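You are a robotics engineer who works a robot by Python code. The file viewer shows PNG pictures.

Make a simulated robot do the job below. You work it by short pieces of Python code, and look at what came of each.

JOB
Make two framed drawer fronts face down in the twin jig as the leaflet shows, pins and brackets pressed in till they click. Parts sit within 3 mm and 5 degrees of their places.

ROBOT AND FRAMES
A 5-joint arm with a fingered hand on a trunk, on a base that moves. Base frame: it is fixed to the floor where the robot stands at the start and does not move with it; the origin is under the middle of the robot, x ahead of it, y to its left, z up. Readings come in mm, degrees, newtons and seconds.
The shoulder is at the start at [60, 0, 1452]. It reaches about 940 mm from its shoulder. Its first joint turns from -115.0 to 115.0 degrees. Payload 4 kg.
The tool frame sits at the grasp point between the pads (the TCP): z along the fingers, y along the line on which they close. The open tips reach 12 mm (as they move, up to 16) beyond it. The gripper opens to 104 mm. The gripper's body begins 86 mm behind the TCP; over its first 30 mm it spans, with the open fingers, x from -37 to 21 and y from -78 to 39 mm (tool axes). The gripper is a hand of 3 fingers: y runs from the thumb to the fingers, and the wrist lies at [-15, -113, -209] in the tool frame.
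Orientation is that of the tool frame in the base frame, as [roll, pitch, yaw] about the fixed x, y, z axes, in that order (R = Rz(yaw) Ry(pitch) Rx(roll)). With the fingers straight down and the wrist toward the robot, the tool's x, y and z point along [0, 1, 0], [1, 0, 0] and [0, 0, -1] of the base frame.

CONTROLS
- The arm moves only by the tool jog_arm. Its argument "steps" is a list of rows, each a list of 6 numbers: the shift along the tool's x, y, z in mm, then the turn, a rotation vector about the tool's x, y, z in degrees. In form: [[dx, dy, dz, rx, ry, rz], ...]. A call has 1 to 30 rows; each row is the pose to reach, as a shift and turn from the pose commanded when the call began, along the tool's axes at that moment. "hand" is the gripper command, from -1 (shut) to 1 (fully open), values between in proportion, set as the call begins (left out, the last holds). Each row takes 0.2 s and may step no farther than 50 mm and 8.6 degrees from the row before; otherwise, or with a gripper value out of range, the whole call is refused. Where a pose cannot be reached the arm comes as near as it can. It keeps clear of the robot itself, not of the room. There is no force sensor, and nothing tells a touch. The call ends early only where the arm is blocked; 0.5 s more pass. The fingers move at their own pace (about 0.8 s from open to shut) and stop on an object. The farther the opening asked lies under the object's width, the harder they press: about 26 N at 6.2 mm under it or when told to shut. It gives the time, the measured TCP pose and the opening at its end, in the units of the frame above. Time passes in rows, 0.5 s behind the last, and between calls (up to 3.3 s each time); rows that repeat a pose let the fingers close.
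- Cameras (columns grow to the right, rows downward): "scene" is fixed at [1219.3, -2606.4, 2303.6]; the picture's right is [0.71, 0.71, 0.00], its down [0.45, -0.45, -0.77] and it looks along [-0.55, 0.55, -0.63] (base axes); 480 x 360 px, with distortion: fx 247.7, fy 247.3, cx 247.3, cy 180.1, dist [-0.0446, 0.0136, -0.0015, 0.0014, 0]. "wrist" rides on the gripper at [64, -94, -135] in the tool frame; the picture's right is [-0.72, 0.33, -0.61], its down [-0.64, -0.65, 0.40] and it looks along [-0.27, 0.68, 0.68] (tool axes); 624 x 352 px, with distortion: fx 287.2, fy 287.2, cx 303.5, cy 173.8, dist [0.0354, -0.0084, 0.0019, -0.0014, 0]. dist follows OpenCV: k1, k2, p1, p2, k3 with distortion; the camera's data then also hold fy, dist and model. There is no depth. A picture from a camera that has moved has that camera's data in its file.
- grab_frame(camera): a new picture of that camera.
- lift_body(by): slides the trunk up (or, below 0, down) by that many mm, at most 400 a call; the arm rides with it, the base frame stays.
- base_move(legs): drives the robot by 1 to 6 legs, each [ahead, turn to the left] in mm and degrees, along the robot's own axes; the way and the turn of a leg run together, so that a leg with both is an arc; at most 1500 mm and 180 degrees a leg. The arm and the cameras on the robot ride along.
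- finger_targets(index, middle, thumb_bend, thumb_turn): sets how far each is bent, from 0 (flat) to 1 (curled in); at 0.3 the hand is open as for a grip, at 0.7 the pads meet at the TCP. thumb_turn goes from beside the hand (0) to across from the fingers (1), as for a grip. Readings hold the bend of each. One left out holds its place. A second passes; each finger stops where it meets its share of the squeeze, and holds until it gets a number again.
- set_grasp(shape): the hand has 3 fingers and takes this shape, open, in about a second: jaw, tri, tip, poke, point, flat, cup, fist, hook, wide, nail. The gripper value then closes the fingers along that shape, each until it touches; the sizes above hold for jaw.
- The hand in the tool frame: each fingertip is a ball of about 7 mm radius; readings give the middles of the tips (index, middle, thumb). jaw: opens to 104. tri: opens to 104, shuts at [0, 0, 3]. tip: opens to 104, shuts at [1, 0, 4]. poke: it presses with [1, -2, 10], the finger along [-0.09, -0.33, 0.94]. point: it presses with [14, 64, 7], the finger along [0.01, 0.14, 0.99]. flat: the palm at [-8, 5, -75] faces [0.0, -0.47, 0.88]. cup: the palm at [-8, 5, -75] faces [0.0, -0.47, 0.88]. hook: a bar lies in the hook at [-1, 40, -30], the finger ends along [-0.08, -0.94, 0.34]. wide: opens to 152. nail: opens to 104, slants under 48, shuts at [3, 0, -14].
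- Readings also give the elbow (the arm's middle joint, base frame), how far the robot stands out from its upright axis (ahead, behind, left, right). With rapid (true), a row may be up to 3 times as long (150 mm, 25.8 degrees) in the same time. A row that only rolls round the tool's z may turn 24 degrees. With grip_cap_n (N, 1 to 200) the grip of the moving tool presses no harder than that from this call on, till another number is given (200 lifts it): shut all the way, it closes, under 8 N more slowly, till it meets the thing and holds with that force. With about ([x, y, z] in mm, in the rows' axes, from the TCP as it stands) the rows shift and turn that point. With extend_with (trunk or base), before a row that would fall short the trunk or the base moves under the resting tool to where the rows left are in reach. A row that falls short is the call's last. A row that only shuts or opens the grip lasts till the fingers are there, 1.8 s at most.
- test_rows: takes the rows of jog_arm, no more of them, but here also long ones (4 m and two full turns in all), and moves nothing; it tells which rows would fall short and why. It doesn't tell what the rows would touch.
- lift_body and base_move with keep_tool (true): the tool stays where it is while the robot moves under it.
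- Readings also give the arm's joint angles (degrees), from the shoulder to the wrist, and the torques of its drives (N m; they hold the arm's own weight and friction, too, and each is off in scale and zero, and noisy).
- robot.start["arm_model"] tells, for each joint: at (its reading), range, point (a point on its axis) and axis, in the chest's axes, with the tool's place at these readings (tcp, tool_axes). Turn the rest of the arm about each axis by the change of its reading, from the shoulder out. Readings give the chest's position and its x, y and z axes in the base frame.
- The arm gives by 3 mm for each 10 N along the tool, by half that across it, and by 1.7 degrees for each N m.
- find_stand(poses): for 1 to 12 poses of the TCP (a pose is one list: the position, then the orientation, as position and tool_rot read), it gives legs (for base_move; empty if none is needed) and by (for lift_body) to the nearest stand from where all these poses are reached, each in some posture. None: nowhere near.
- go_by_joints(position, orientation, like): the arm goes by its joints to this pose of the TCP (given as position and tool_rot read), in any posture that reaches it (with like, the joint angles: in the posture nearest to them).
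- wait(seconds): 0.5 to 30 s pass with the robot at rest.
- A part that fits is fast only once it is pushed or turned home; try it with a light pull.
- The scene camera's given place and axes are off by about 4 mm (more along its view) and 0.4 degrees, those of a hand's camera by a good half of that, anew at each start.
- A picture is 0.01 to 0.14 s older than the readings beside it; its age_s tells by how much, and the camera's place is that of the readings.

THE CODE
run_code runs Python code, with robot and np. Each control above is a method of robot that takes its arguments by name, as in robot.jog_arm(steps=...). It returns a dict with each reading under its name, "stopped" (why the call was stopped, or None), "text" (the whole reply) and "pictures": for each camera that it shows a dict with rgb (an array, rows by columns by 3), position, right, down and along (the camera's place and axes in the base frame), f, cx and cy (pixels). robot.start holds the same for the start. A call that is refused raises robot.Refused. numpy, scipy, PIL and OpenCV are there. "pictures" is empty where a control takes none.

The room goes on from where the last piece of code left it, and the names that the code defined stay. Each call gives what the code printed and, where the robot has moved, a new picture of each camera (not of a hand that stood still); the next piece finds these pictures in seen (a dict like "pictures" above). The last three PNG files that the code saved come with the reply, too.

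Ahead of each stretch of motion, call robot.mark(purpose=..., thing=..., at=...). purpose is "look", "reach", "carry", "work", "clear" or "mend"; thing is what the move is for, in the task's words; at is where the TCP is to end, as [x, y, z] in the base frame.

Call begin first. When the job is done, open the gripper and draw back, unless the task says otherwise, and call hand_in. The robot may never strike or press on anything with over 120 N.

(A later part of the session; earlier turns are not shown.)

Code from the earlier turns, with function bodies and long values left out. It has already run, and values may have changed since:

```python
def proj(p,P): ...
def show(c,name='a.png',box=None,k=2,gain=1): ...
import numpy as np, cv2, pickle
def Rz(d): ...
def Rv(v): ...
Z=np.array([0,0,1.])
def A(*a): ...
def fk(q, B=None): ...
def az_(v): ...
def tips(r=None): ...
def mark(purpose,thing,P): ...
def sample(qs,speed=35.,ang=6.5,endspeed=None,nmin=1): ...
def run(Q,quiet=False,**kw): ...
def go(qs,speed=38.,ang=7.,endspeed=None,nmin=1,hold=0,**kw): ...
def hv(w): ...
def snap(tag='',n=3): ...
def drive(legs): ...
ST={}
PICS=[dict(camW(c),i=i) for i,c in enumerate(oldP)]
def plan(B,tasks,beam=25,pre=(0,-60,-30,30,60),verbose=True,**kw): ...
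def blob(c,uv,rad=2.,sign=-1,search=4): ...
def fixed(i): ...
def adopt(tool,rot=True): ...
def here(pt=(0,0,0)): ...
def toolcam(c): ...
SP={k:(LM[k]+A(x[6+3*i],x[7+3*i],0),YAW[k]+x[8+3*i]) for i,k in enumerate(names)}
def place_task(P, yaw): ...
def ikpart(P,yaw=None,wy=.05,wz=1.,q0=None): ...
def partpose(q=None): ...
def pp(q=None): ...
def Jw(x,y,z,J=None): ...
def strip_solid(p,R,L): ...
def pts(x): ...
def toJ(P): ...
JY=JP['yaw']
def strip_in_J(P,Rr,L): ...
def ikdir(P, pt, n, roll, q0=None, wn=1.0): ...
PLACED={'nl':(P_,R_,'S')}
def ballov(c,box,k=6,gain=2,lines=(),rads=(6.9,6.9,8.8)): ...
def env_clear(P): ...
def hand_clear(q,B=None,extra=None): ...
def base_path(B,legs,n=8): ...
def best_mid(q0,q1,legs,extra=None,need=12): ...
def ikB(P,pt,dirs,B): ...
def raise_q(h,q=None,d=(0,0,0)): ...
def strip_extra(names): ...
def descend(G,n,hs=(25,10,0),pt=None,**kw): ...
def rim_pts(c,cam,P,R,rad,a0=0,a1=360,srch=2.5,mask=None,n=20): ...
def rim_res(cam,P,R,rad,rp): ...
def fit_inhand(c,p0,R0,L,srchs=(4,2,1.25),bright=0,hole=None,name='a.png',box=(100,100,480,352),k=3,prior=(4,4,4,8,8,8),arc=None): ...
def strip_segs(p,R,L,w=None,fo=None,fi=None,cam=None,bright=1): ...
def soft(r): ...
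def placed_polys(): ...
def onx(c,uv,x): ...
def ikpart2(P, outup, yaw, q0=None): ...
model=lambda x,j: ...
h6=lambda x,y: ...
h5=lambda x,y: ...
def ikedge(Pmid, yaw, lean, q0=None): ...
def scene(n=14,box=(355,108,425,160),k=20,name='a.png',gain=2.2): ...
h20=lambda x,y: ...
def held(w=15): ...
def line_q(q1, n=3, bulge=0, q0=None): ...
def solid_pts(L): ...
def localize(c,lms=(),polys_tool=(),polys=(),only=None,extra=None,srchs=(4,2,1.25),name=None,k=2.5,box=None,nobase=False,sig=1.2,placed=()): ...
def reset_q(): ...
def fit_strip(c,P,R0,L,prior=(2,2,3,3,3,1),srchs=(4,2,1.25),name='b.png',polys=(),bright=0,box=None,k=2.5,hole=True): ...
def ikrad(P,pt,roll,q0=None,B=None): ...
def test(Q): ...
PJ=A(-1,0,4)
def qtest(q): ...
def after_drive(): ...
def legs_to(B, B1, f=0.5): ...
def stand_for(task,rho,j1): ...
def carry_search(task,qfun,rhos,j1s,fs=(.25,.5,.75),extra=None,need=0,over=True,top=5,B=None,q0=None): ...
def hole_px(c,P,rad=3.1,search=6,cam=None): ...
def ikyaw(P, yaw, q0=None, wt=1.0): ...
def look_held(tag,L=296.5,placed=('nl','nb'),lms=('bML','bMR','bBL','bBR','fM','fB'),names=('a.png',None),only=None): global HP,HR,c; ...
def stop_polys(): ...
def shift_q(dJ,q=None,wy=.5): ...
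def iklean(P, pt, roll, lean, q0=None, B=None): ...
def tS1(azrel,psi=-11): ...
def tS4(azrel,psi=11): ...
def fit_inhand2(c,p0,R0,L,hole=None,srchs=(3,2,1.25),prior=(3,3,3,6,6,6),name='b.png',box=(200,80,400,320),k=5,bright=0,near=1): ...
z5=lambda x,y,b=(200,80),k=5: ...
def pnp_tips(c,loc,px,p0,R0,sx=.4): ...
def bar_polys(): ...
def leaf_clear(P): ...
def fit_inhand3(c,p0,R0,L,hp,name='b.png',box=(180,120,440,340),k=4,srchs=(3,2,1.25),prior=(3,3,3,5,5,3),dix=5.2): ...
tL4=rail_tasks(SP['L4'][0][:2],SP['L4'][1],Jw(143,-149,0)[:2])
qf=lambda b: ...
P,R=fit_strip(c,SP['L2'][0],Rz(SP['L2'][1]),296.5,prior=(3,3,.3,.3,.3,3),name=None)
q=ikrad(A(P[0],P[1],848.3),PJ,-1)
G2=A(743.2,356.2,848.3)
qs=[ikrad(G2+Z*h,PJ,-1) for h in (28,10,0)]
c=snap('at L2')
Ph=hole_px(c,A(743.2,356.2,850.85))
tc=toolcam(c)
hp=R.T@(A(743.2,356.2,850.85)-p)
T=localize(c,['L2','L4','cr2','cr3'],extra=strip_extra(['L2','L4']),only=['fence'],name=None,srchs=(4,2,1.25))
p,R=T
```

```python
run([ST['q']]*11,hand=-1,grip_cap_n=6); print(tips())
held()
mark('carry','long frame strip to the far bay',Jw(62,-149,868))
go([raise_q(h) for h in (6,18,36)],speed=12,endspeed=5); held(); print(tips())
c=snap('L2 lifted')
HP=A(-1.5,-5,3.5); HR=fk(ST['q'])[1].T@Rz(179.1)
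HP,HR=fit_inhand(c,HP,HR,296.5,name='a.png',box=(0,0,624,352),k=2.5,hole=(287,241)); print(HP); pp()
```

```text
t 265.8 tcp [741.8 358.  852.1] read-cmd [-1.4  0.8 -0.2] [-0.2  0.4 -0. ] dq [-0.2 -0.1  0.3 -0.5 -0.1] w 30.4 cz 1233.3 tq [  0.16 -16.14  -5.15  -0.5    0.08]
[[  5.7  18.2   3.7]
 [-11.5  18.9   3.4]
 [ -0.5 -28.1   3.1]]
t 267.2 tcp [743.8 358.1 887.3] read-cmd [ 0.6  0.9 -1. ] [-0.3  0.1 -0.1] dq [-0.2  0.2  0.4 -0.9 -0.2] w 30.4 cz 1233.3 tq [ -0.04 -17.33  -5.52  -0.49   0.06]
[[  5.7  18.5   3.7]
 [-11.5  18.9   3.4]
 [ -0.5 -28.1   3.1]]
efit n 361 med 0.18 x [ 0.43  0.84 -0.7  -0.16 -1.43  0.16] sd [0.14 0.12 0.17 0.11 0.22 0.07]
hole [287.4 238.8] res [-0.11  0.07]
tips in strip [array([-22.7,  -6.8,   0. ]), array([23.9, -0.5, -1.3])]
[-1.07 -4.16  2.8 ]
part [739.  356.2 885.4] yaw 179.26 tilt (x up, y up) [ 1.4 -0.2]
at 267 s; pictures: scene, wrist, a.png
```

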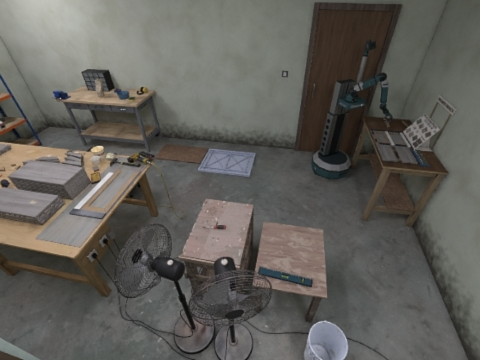

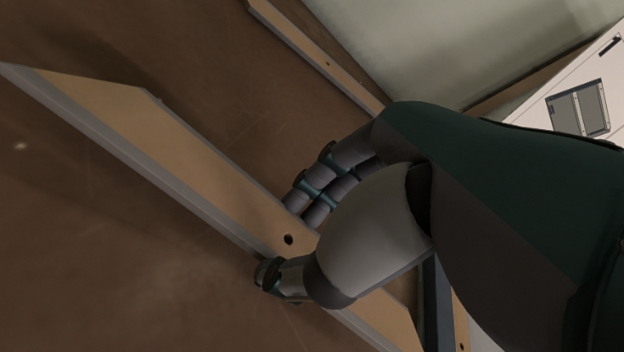

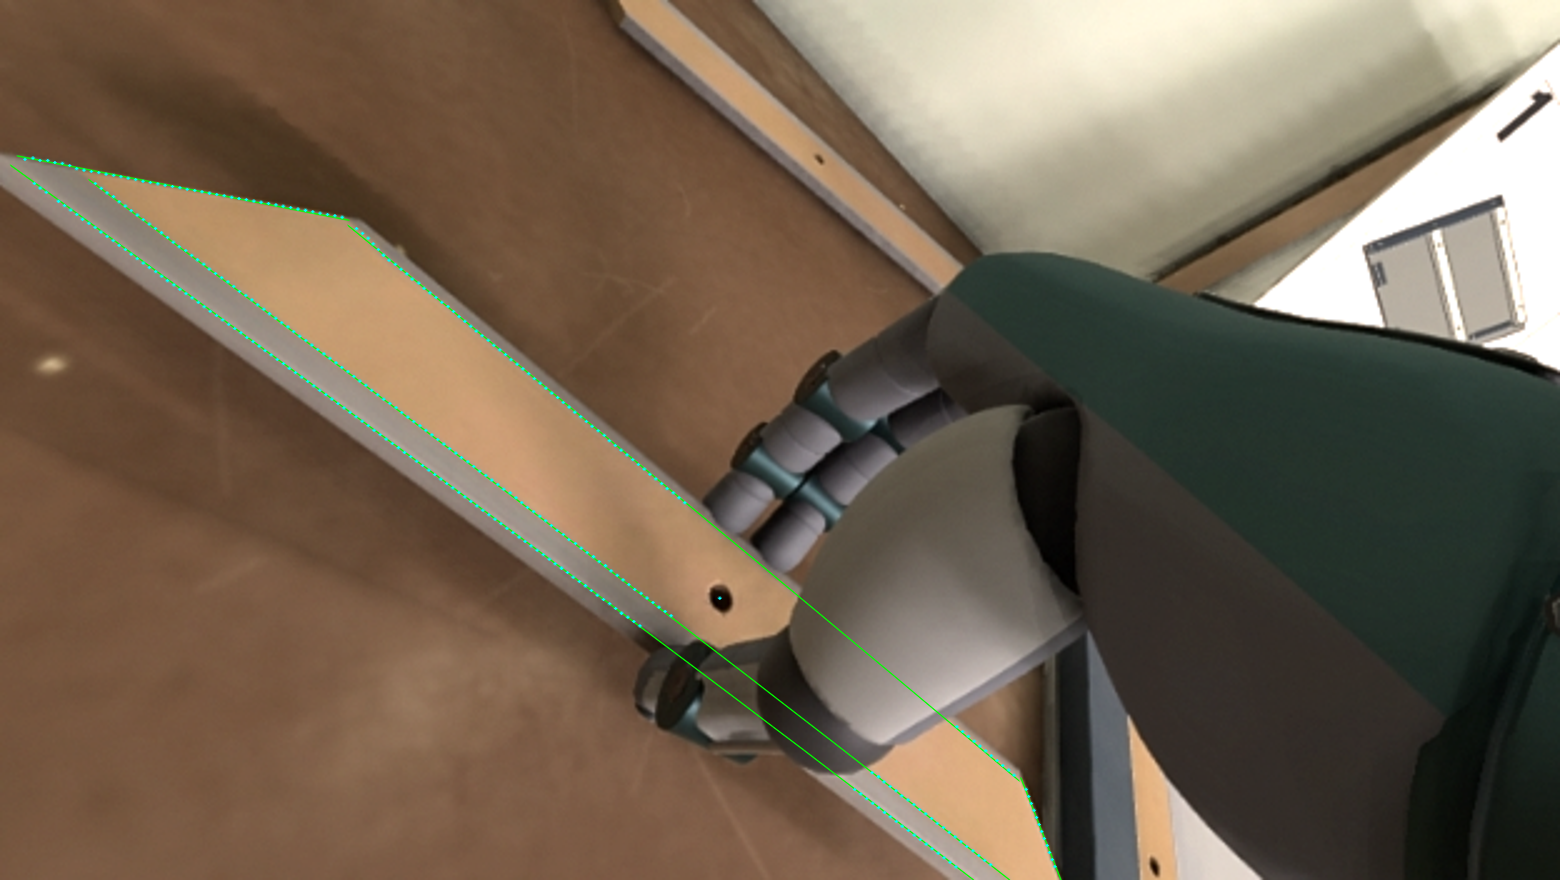

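```python
Pt=Jw(62,-148.8,888)
task=place_task(Pt,180+JY)
qf=lambda b: ikB(Pt,HP,[(HR[:,2],Z,1.)],b)
out=carry_search(task,qf,[320,340,360,390,420],[-70,-80,-88,-95],extra=solid_pts(296.5),need=5,top=8)
for o in out[:8]:
    p2=plan(o[4],tL4,rho=(285,625),beam=10,verbose=False); print(o[1],o[2],round(sum(x[0] for x in p2)),[np.round(x[2]).tolist() for x in p2])
```

```text
932 rho 320 j1 -70 legs [[96.8, -31.1], [290.4, 17.6]] B [289.  27. -69.] clear 7 off 0 len 665
966 rho 340 j1 -70 legs [[96.1, -37.0], [288.4, 23.5]] B [269.  27. -69.] clear 7 off 0 len 683
974 rho 320 j1 -70 legs [[194.5, -34.5], [194.5, 21.0]] B [289.  27. -69.] clear 7 off 0 len 696
1025 rho 320 j1 -80 legs [[96.5, -20.5], [289.6, -3.0]] B [299.  30. -79.] clear 7 off 0 len 797
1027 rho 360 j1 -70 legs [[95.8, -43.0], [287.5, 29.5]] B [249.  26. -69.] clear 6 off 0 len 727
1035 rho 340 j1 -80 legs [[95.5, -26.3], [286.5, 2.8]] B [279.  30. -79.] clear 7 off 0 len 801
1037 rho 320 j1 -80 legs [[193.9, -26.4], [193.9, 2.8]] B [299.  30. -79.] clear 7 off 0 len 799
1057 rho 340 j1 -70 legs [[193.4, -40.4], [193.4, 26.8]] B [269.  27. -69.] clear 7 off 0 len 763
320 -70 917 [[[0.0, -30.0], [-249.0, 14.0]], [[247.0, -2.0]]]
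none at 0
Traceback (most recent call last):
  File "code183", line 6, in <module>
    p2=plan(o[4],tL4,rho=(285,625),beam=10,verbose=False); print(o[1],o[2],round(sum(x[0] for x in p2)),[np.round(x[2]).tolist() for x in p2])
                                                                                                   ^^
TypeError: 'NoneType' object is not iterable
at 267 s; pictures: none, as the robot has not moved
```

```python
out=carry_search(task,qf,[325],[-66,-70,-74],fs=(.2,.25,.35),extra=solid_pts(296.5),need=5,top=4)
o=[x for x in out if x[2]==-70][0]; legs=o[3]; q1=o[5]; print(q1,legs)
Q=sample(line_q(q1,3),speed=25); test(Q)
run(Q); held(); drive(legs); held(); after_drive()
look_held('L2 over bay',placed=('fl','nl','nb'),names=('a.png','b.png'))
```

```text
934 rho 325 j1 -70 legs [[77.2, -31.9], [308.8, 18.4]] B [284.  27. -69.] clear 6 off 0 len 665
937 rho 325 j1 -66 legs [[77.7, -36.4], [310.7, 26.8]] B [280.  25. -65.] clear 6 off 0 len 648
938 rho 325 j1 -70 legs [[96.6, -32.6], [289.8, 19.1]] B [284.  27. -69.] clear 6 off 0 len 668
946 rho 325 j1 -66 legs [[97.2, -36.8], [291.5, 27.3]] B [280.  25. -65.] clear 6 off 0 len 655
[-70.01  44.74 131.74 -35.91  -0.25] [(np.float64(77.19840252008602), np.float64(-31.91834188223601)), (np.float64(308.7936100803441), np.float64(18.385444310916032))]
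every row is in reach
fingertips at the last pose, as now bent (base frame): [[287.0, 783.0, 887.0], [300.0, 772.0, 887.0], [261.0, 744.0, 886.0]]
t 269.6 tcp [658.3 479.3 889.7] read-cmd [-0.1  0.8 -2.8] [-0.1  0.3  0.1] dq [-0.2  0.5  0.2 -0.9 -0.2] w 30.4 cz 1233.3 tq [ -0.11 -15.06  -4.04  -0.51   0.14]
base [ 282.6   25.5  -69.1 1233.4] off [-1.7 -1.5 -0.1  1.3]
t 273.4 tcp [750.   -7.  890.7] read-cmd [ 1.1  0.1 -3.1] [-0.2  0.2 -0. ] dq [-0.2  0.5  0.1 -0.8 -0.2] w 30.0 cz 1233.4 tq [  0.32 -15.36  -3.78  -0.63   0.05]
efit n 364 med 0.15 x [-0.1   0.02 -0.19 -0.13 -0.39  0.02] sd [0.18 0.12 0.17 0.12 0.22 0.08]
hole [287.9 238.5] res [-0.35  0.37]
tips in strip [array([-22.7,  -6.9,  -0. ]), array([23.9, -0.6, -1.7])]
in hand change [-0.1   0.02 -0.19] [-0.13 -0.39  0.02]
[('bML', [-0.2, -0.1]), ('bBL', [-0.0, -0.2])]
efit n 229 med 0.2 x [ 0.67  0.35 -1.47 -0.14 -0.41 -0.02] sd [0.06 0.15 0.17 0.06 0.08 0.03]
dp [ 0.7  1.9 -2. ] dR [-0.28 -0.89  0.3 ]
part [747.1  -7.7 887.4] yaw -178.59 tilt (x up, y up) [-0.5  0.2]
hole J [  60.97 -148.89  887.4 ]
corners in jig frame [[43.6, -297.2, 887.7], [79.6, -260.8, 887.9], [78.5, -36.7, 887.2], [42.2, -0.7, 886.8]]
at 273 s; pictures: scene, wrist, b.png, a.png
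```

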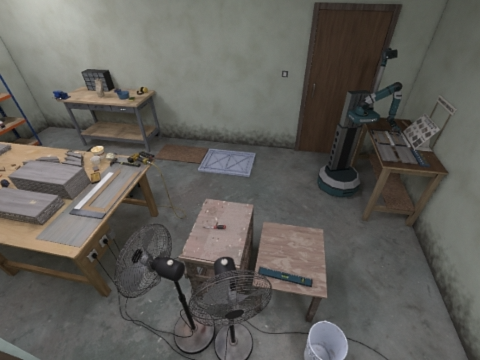

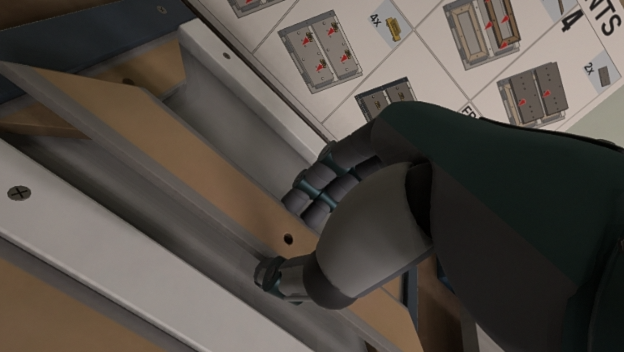

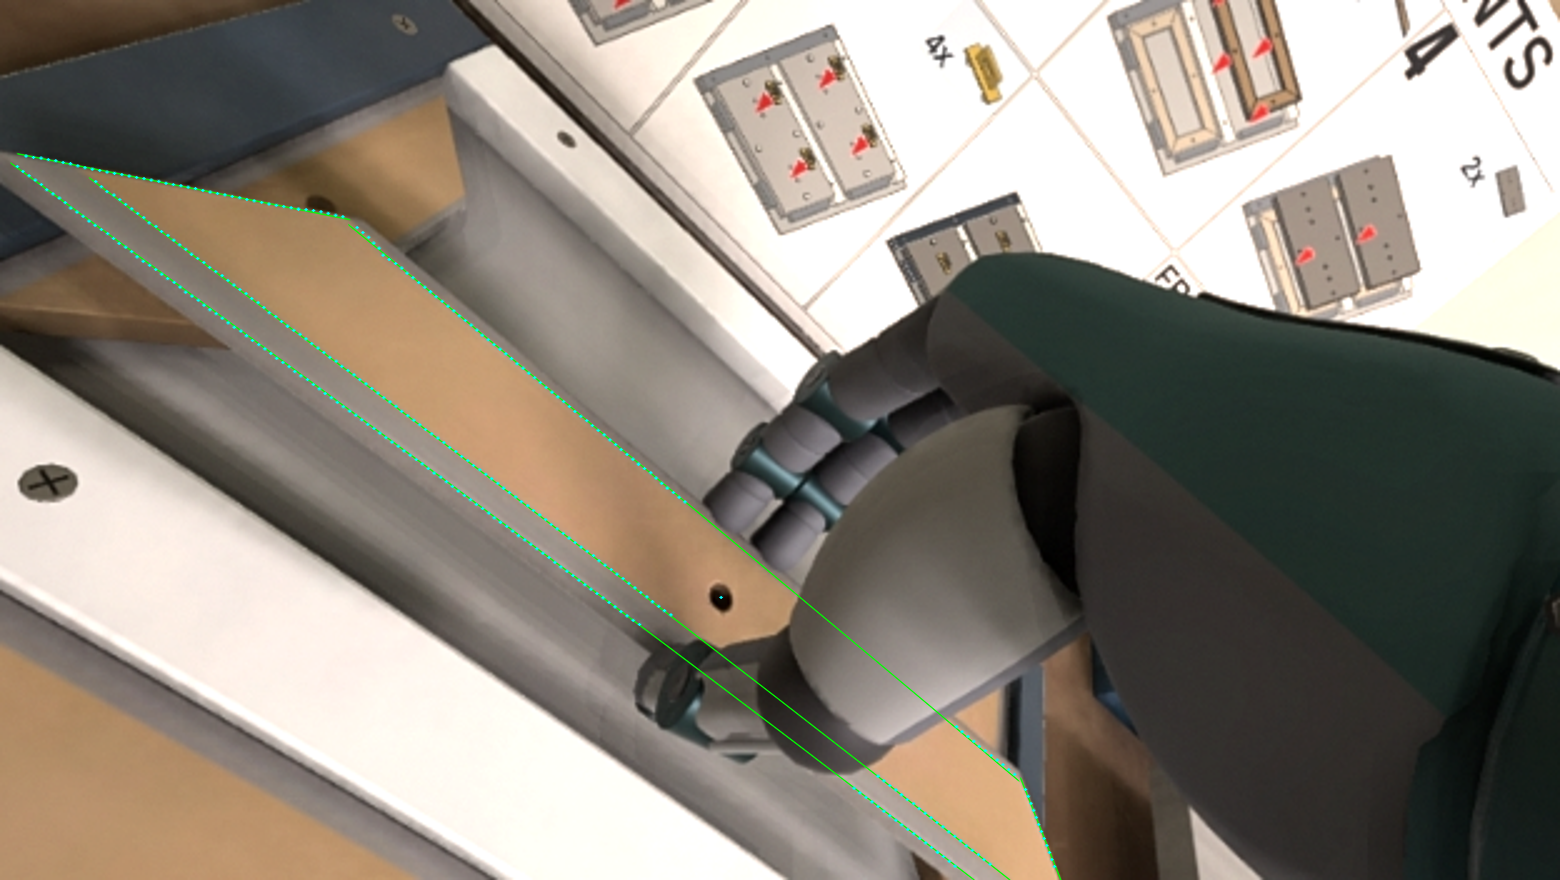

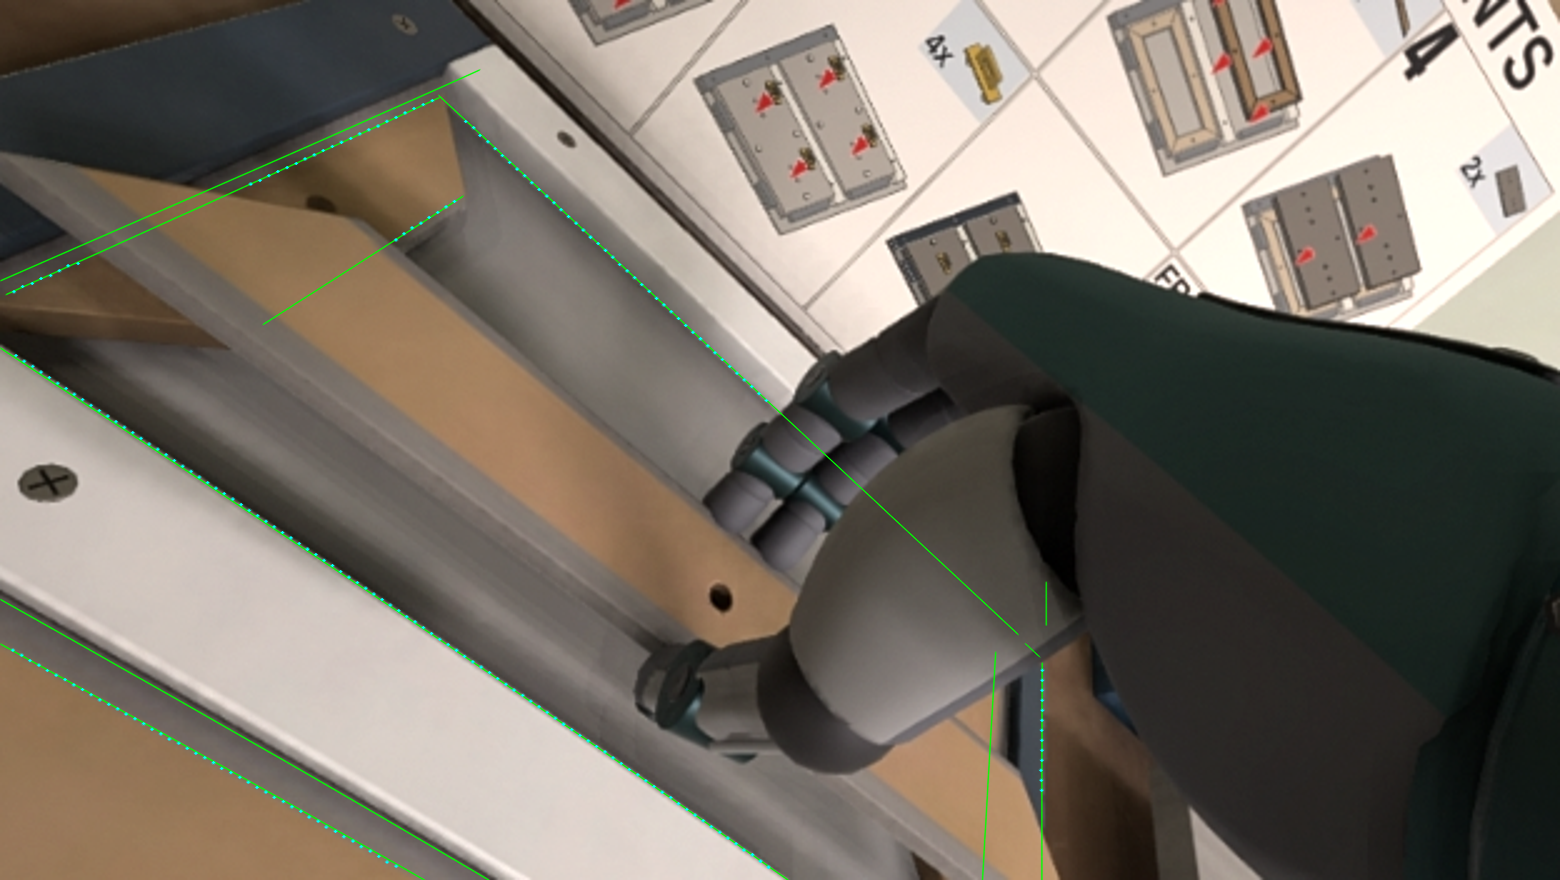

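```python
qs=[ikpart(Jw(62.3,-149.3,z)) for z in (876,866.8)]; pp(qs[-1])
go(qs,speed=8,endspeed=2.); held()
look_held('L2 low',placed=('fl','nb'),names=('a.png','b.png'))
```

```text
part [748.5  -8.1 866.8] yaw -178.87 tilt (x up, y up) [-0. -0.]
t 275.1 tcp [751.   -7.1 869. ] read-cmd [-1.5 -0.2 -0.6] [0.1 0.5 0.1] dq [-0.3  0.5  0.1 -1.  -0.3] w 30.0 cz 1233.4 tq [ -0.05 -15.83  -3.55  -0.51   0.08]
efit n 365 med 0.09 x [ 0.12  0.07  0.07 -0.   -0.05 -0.03] sd [0.18 0.11 0.16 0.11 0.21 0.08]
hole [287.9 238.5] res [-0.52  0.2 ]
tips in strip [array([-22.6,  -6.8,   0.1]), array([24. , -0.5, -1.6])]
in hand change [0.12 0.07 0.07] [-0.   -0.05 -0.03]
[('bML', [-1.7, 1.0]), ('bBL', [-0.9, 0.4])]
efit n 251 med 0.25 x [ 1.25  0.55 -1.36 -0.25 -0.56 -0.07] sd [0.07 0.13 0.14 0.06 0.07 0.04]
dp [ 1.   2.4 -2.5] dR [-0.46 -1.04  0.4 ]
part [748.9  -7.5 866.2] yaw -178.8 tilt (x up, y up) [-0.1  0.2]
hole J [  62.73 -148.72  866.25]
corners in jig frame [[44.8, -297.0, 866.7], [81.0, -260.7, 866.6], [80.7, -36.6, 865.9], [44.4, -0.5, 865.7]]
at 275 s; pictures: scene, wrist, b.png, a.png
```

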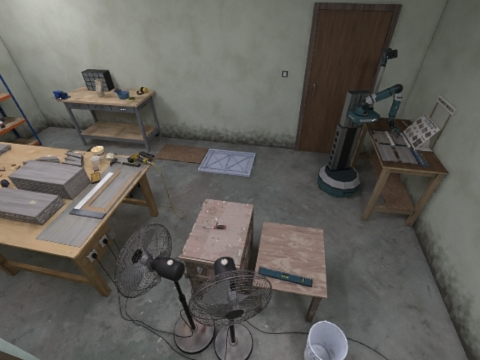

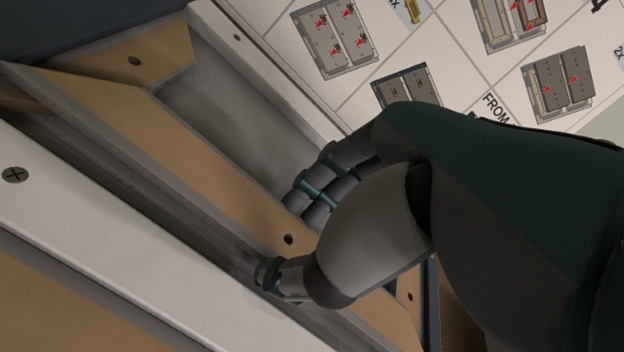

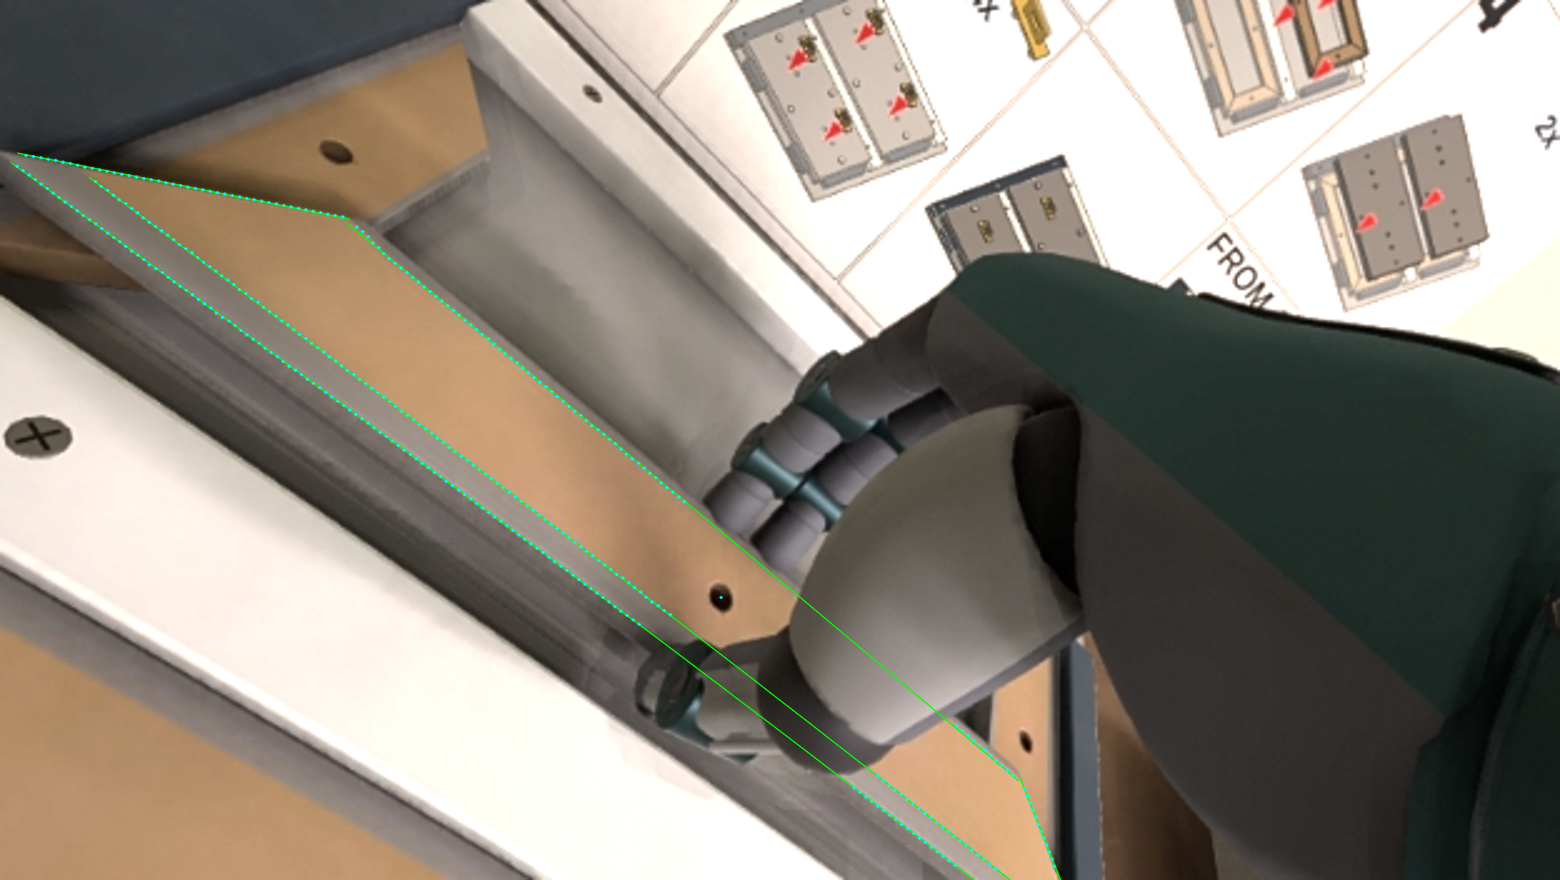

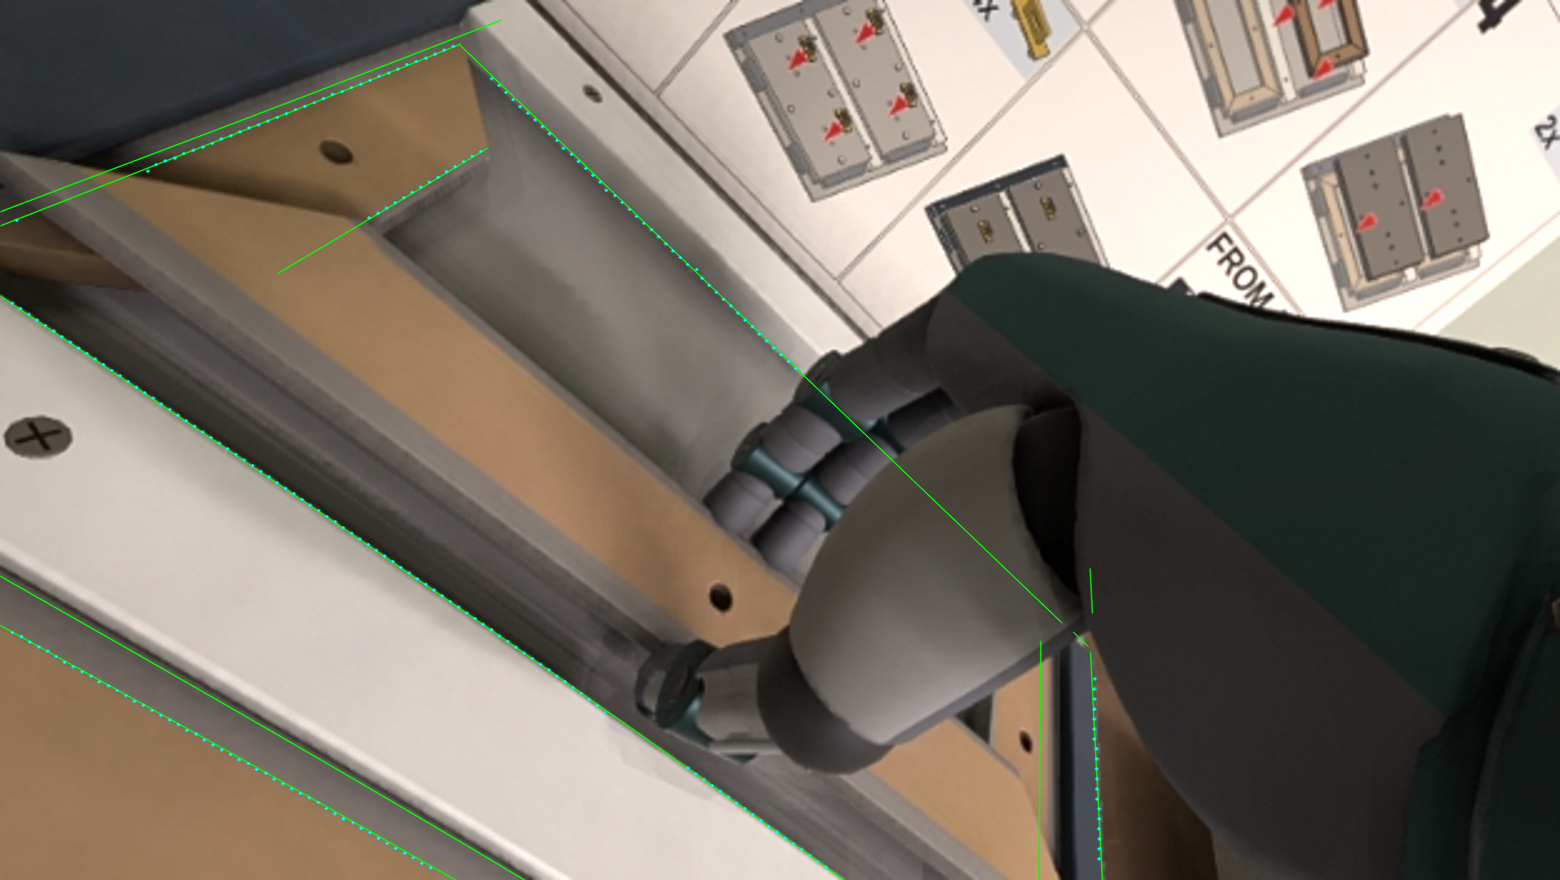

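```python
for k in ('fl','fr'): print(k,toJ(hole_px(c,PLACED[k][0])).round(2))
q=ikpart(Jw(62.3,-148.8,864.9)); run([q,q]); 
Pr,Rr=partpose()
q=shift_q([-1,0,0]); run([q,q,q],hand=hv(41)); print(tips())
mark('work','push the long strip home against the middle bar',Jw(45,-149,868))
t=tips(); FM=(t[0]+t[1])/2; print('fingers J',toJ(here(FM)),'thumb',toJ(here(t[2])))
c=snap('L2 released'); T=localize(c,['bML','bBL'],polys=placed_polys()+[strip_solid(Pr,Rr,296.5)],placed=['fl','nb'],name=None); adopt(T)
c['tool']=T
P,R=fit_strip(c,Pr,Rr,296.5,prior=(2,2,.5,1,1,1),name='a.png')
```

```text
fl [101.12 -18.24 855.9 ]
fr [ 102.7 -278.9  855.9]
t 275.5 tcp [751.9  -6.7 867.9] read-cmd [-0.5 -0.2  0.1] [0.1 0.6 0.3] dq [-0.3  0.5  0.  -1.  -0.6] w 30.0 cz 1233.4 tq [ -0.14 -15.78  -3.78  -0.6    0.09]
t 276.9 tcp [751.8  -7.7 870.1] read-cmd [ 0.4 -1.2  2.3] [0.1 0.5 0.3] dq [-0.2  0.4  0.  -1.  -0.6] w 39.8 cz 1233.4 tq [  0.16 -14.58  -1.85   0.14   0.  ]
[[  5.7  24.3   4.2]
 [-11.2  25.4   4.6]
 [  0.  -30.8   3.1]]
fingers J [  90.27 -150.57  864.63] thumb [  34.63 -147.7   863.13]
[('bBL', [0.9, -0.6])]
efit n 250 med 0.22 x [ 0.09  0.59 -2.23 -0.1  -0.53  0.01] sd [0.07 0.13 0.15 0.07 0.06 0.04]
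dp [ 2.   2.  -1.8] dR [-0.46 -1.21  0.7 ]
efit n 377 med 0.09 x [-0.69 -0.56 -0.65  0.22 -1.6  -0.24] sd [0.11 0.11 0.14 0.1  0.17 0.07]
hole J [  61.6  -149.35  864.25] yaw J 179.58 tilt (x up, y up) [1.6 0.2]
corners in jig frame [[42.4, -297.5, 865.3], [78.9, -261.5, 864.2], [80.5, -37.4, 863.3], [44.6, -1.0, 864.2]]
at 277 s; pictures: scene, wrist, a.png
```

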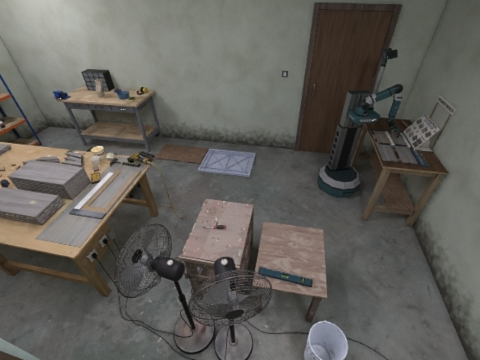

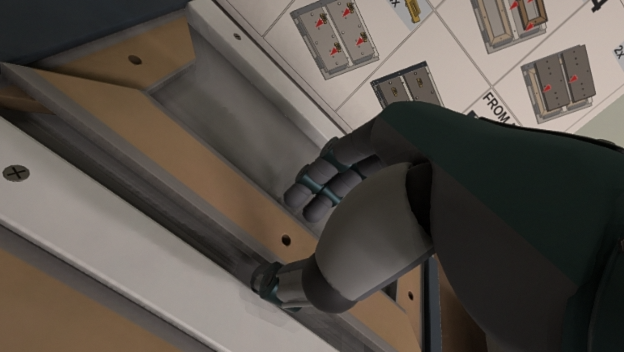

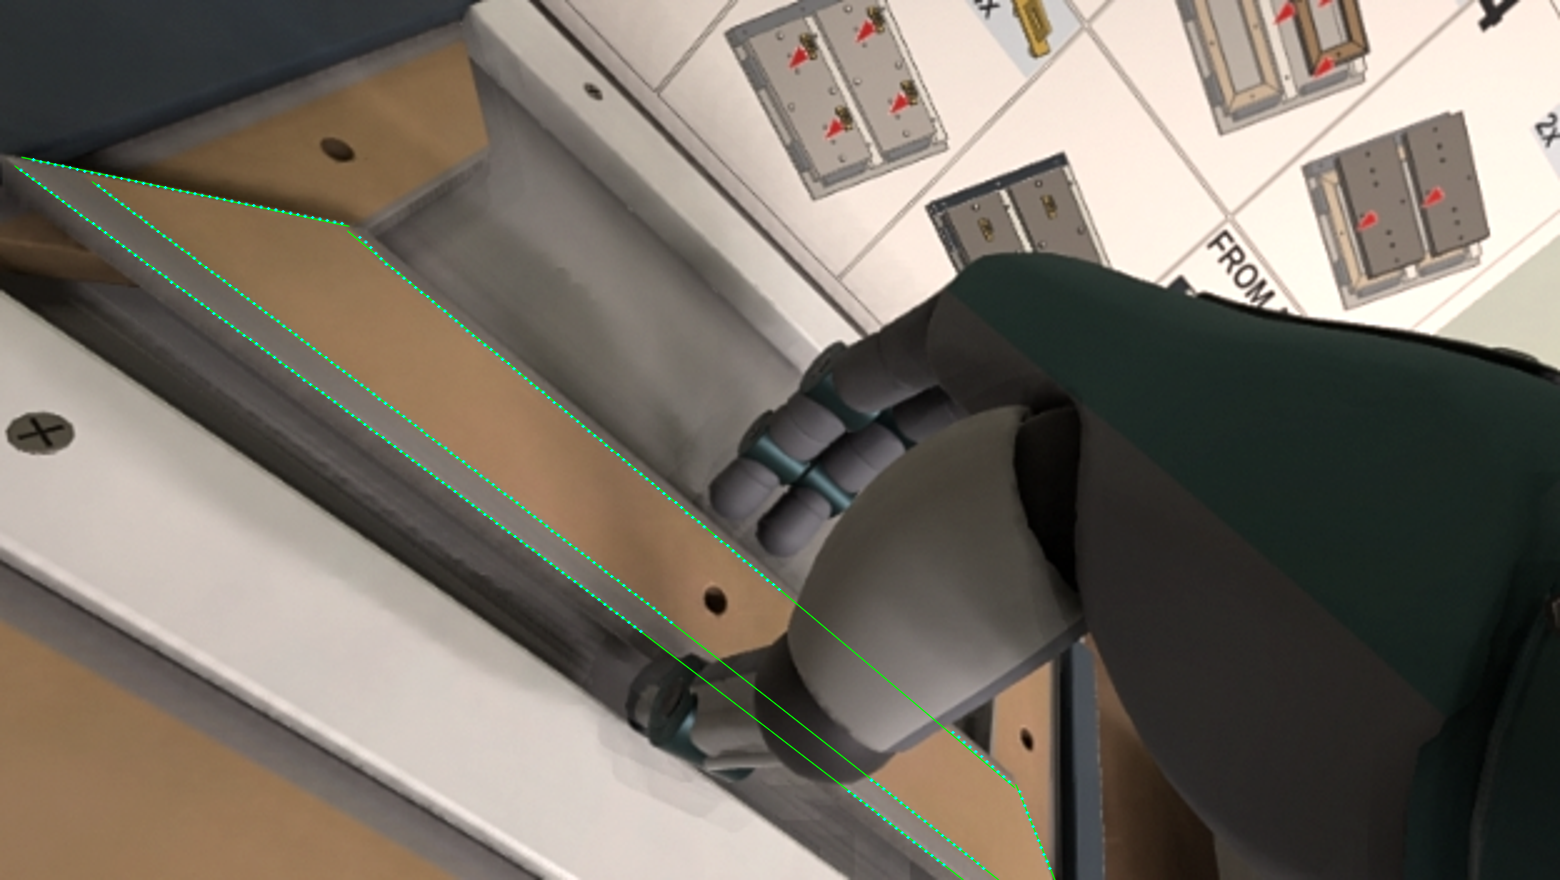

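```python
FM=A(-2.7,24.9,4.3); y0=toJ(here(FM))[1]; print(toJ(here(FM)))
qs=[ikrad(Jw(89.5,y0,864.5),FM,4),ikrad(Jw(88,y0,861.8),FM,12)]
Q=list(sample(qs,speed=6,ang=3.5,endspeed=3))
Q+=[ikrad(Jw(x,y0+dy,861.3),FM,12) for x,dy in ((85,0),(82,.2),(79,.45),(76,.7),(73.5,.85),(71.5,.9),(70,.9))]
print(toJ(fk(Q[-1])[0]+fk(Q[-1])[1]@tips()[2])); test(Q)
run(Q)
c=snap('L2 pushed'); Pr=Jw(47,-148.8,864); Rr=Rz(180+JY)
T=localize(c,['bML','bBL'],polys=placed_polys()+[strip_solid(Pr,Rr,296.5)],placed=['fl','nb'],name=None); adopt(T); print('fingers',toJ(here(FM)))
show(c,'a.png',k=2.5,gain=1.4)
```

```text
[  91.3  -150.84  865.56]
[  15.8  -146.7   874.05]
every row is in reach
fingertips at the last pose, as now bent (base frame): [[625.0, 420.0, 861.0], [636.0, 406.0, 861.0], [585.0, 385.0, 874.0]]
t 279.9 tcp [731.5  -6.1 870.3] read-cmd [-1.2 -0.  -0.4] [ 0.3  1.  -0.3] dq [-0.2  0.3  0.1 -0.9 -0.1] w 42.3 cz 1233.4 tq [ -0.32 -15.89  -4.07  -0.18   0.08]
[('bML', [-0.1, -0.6])]
efit n 229 med 0.12 x [ 0.19 -0.13 -0.39  0.02 -0.36  0.11] sd [0.05 0.1  0.14 0.07 0.06 0.03]
dp [ 1.3  1.8 -1.9] dR [-0.08 -0.72  0.47]
fingers [  69.21 -150.18  861.  ]
at 280 s; pictures: scene, wrist, a.png
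```

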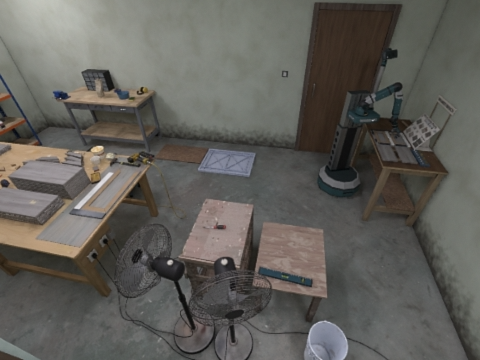

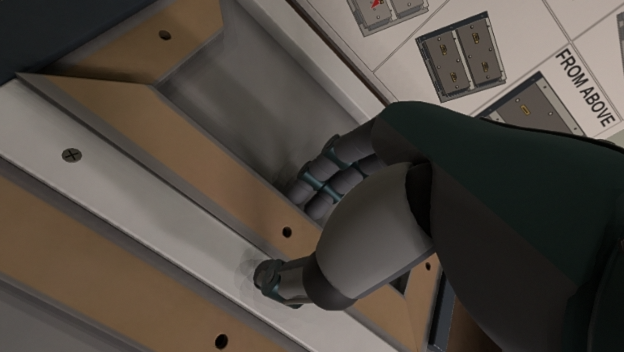

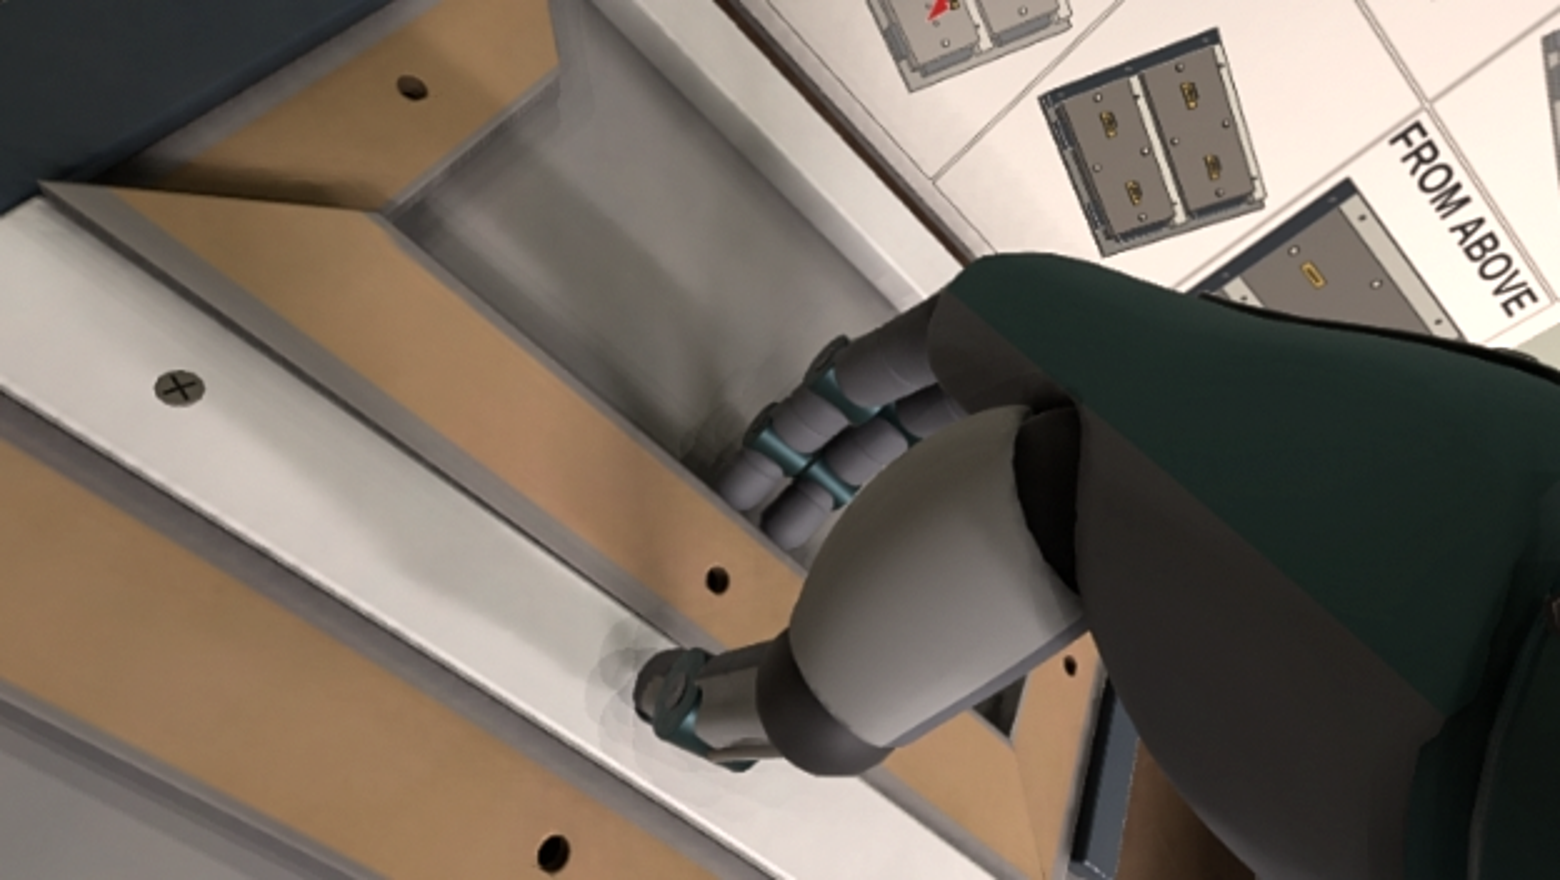

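```python
P,R=fit_strip(c,Jw(47,-148.5,860.4),Rz(180+JY)@Rv([-1.8,0,0]),296.5,prior=(2,2,3,3,3,1),name='a.png')
for k in ('fl','fr','nb'): print(k,toJ(hole_px(c,PLACED[k][0])).round(2))
show(c,'b.png',box=(0,30,180,130),k=8,gain=2.2); show(c,'c.png',box=(360,230,480,352),k=8,gain=1.8); print(tips())
```

```text
efit n 353 med 0.11 x [ 0.24 -0.19  0.29  0.31 -2.24  0.06] sd [0.1  0.15 0.27 0.18 0.31 0.06]
hole J [  47.24 -148.7   860.69] yaw J -179.87 tilt (x up, y up) [ 2.2 -1.5]
corners in jig frame [[29.3, -296.9, 857.5], [65.5, -260.7, 857.1], [65.2, -36.6, 862.9], [29.0, -0.5, 865.2]]
fl [101.98 -18.27 855.9 ]
fr [ 103.07 -279.29  855.9 ]
Traceback (most recent call last):
  File "code188", line 2, in <module>
    for k in ('fl','fr','nb'): print(k,toJ(hole_px(c,PLACED[k][0])).round(2))
                                       ~~~^^^^^^^^^^^^^^^^^^^^^^^^^
  File "code30", line 5, in toJ
    def toJ(P): return rz(-JP['yaw'])@(np.array(P)-A(JP['u0'],JP['v0'],0))
                                       ~~~~~~~~~~~^~~~~~~~~~~~~~~~~~~~~~~
TypeError: unsupported operand type(s) for -: 'NoneType' and 'float'
at 280 s; pictures: a.png
```

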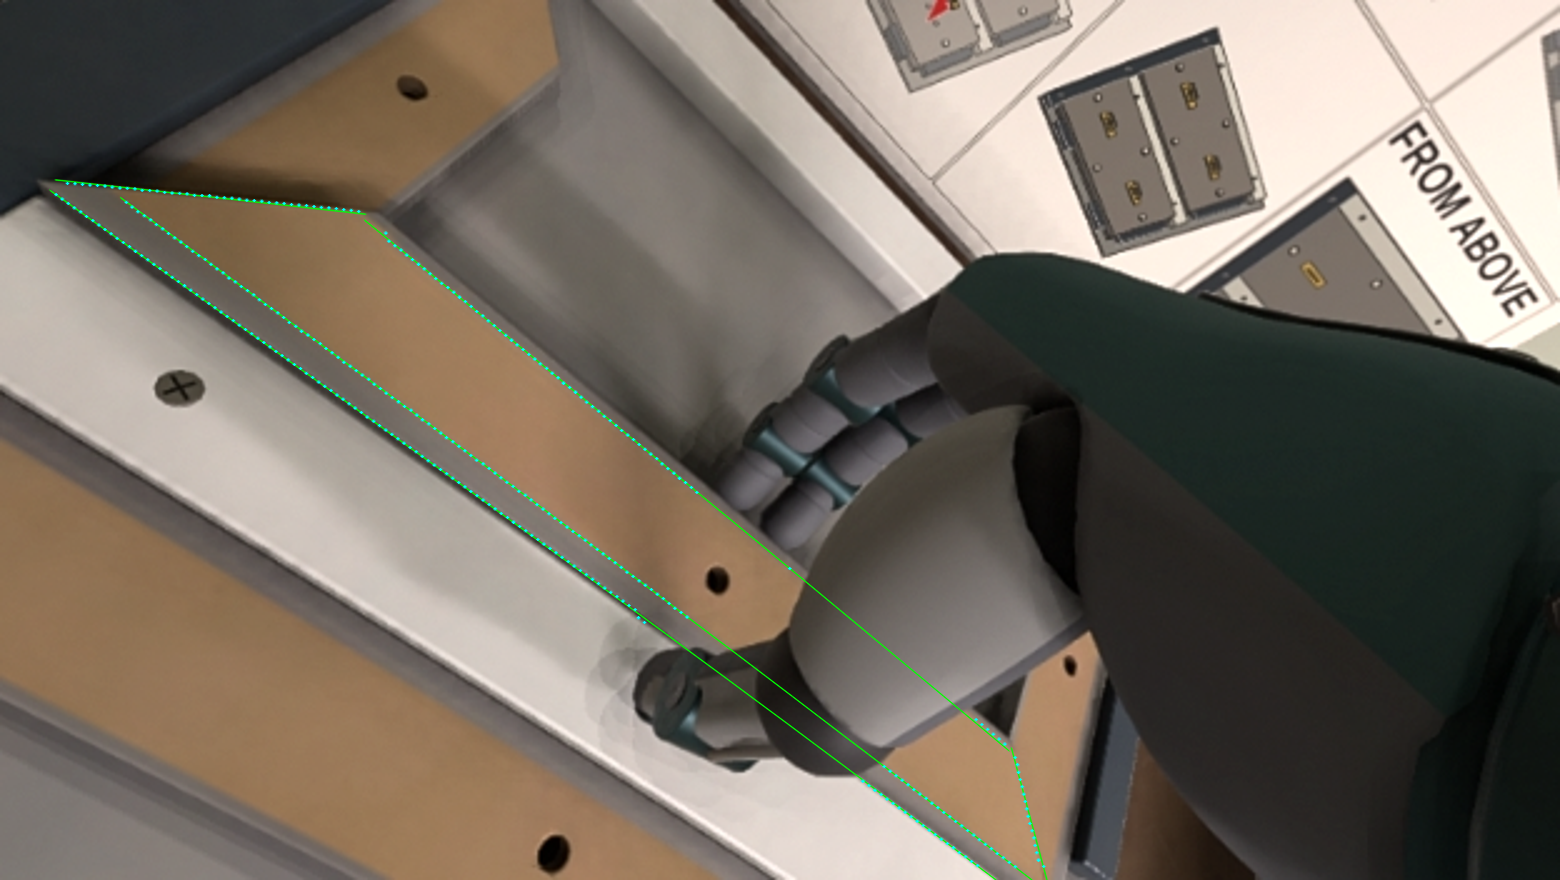

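```python
q_0=ST['q'].copy()
run([shift_q(d,q_0) for d in ([.3,-.8,-.8],[1.2,-1.4,-1.4],[3,-1.5,-1.4],[6,-1.5,-.5])])
c=snap('L2 eased')
T=localize(c,['bML','bBL'],polys=placed_polys()+[strip_solid(P,R,296.5)],placed=['fl','nb'],name=None); adopt(T); print('fingers',toJ(here(FM)))
show(c,'a.png',k=2.5,gain=1.4)
```

```text
t 281.1 tcp [736.9  -8.1 869.5] read-cmd [-1.1 -0.4 -0.6] [-0.1  0.4 -0.1] dq [-0.2  0.4  0.2 -0.7 -0.2] w 42.3 cz 1233.4 tq [  0.13 -15.66  -4.67  -0.16   0.04]
[('bML', [-1.0, -0.1])]
efit n 218 med 0.13 x [ 0.63 -0.16 -0.51  0.04 -0.26  0.11] sd [0.06 0.09 0.14 0.07 0.07 0.04]
dp [ 1.   1.5 -1.8] dR [-0.13 -0.67  0.43]
fingers [  74.87 -152.02  860.56]
at 281 s; pictures: scene, wrist, a.png
```

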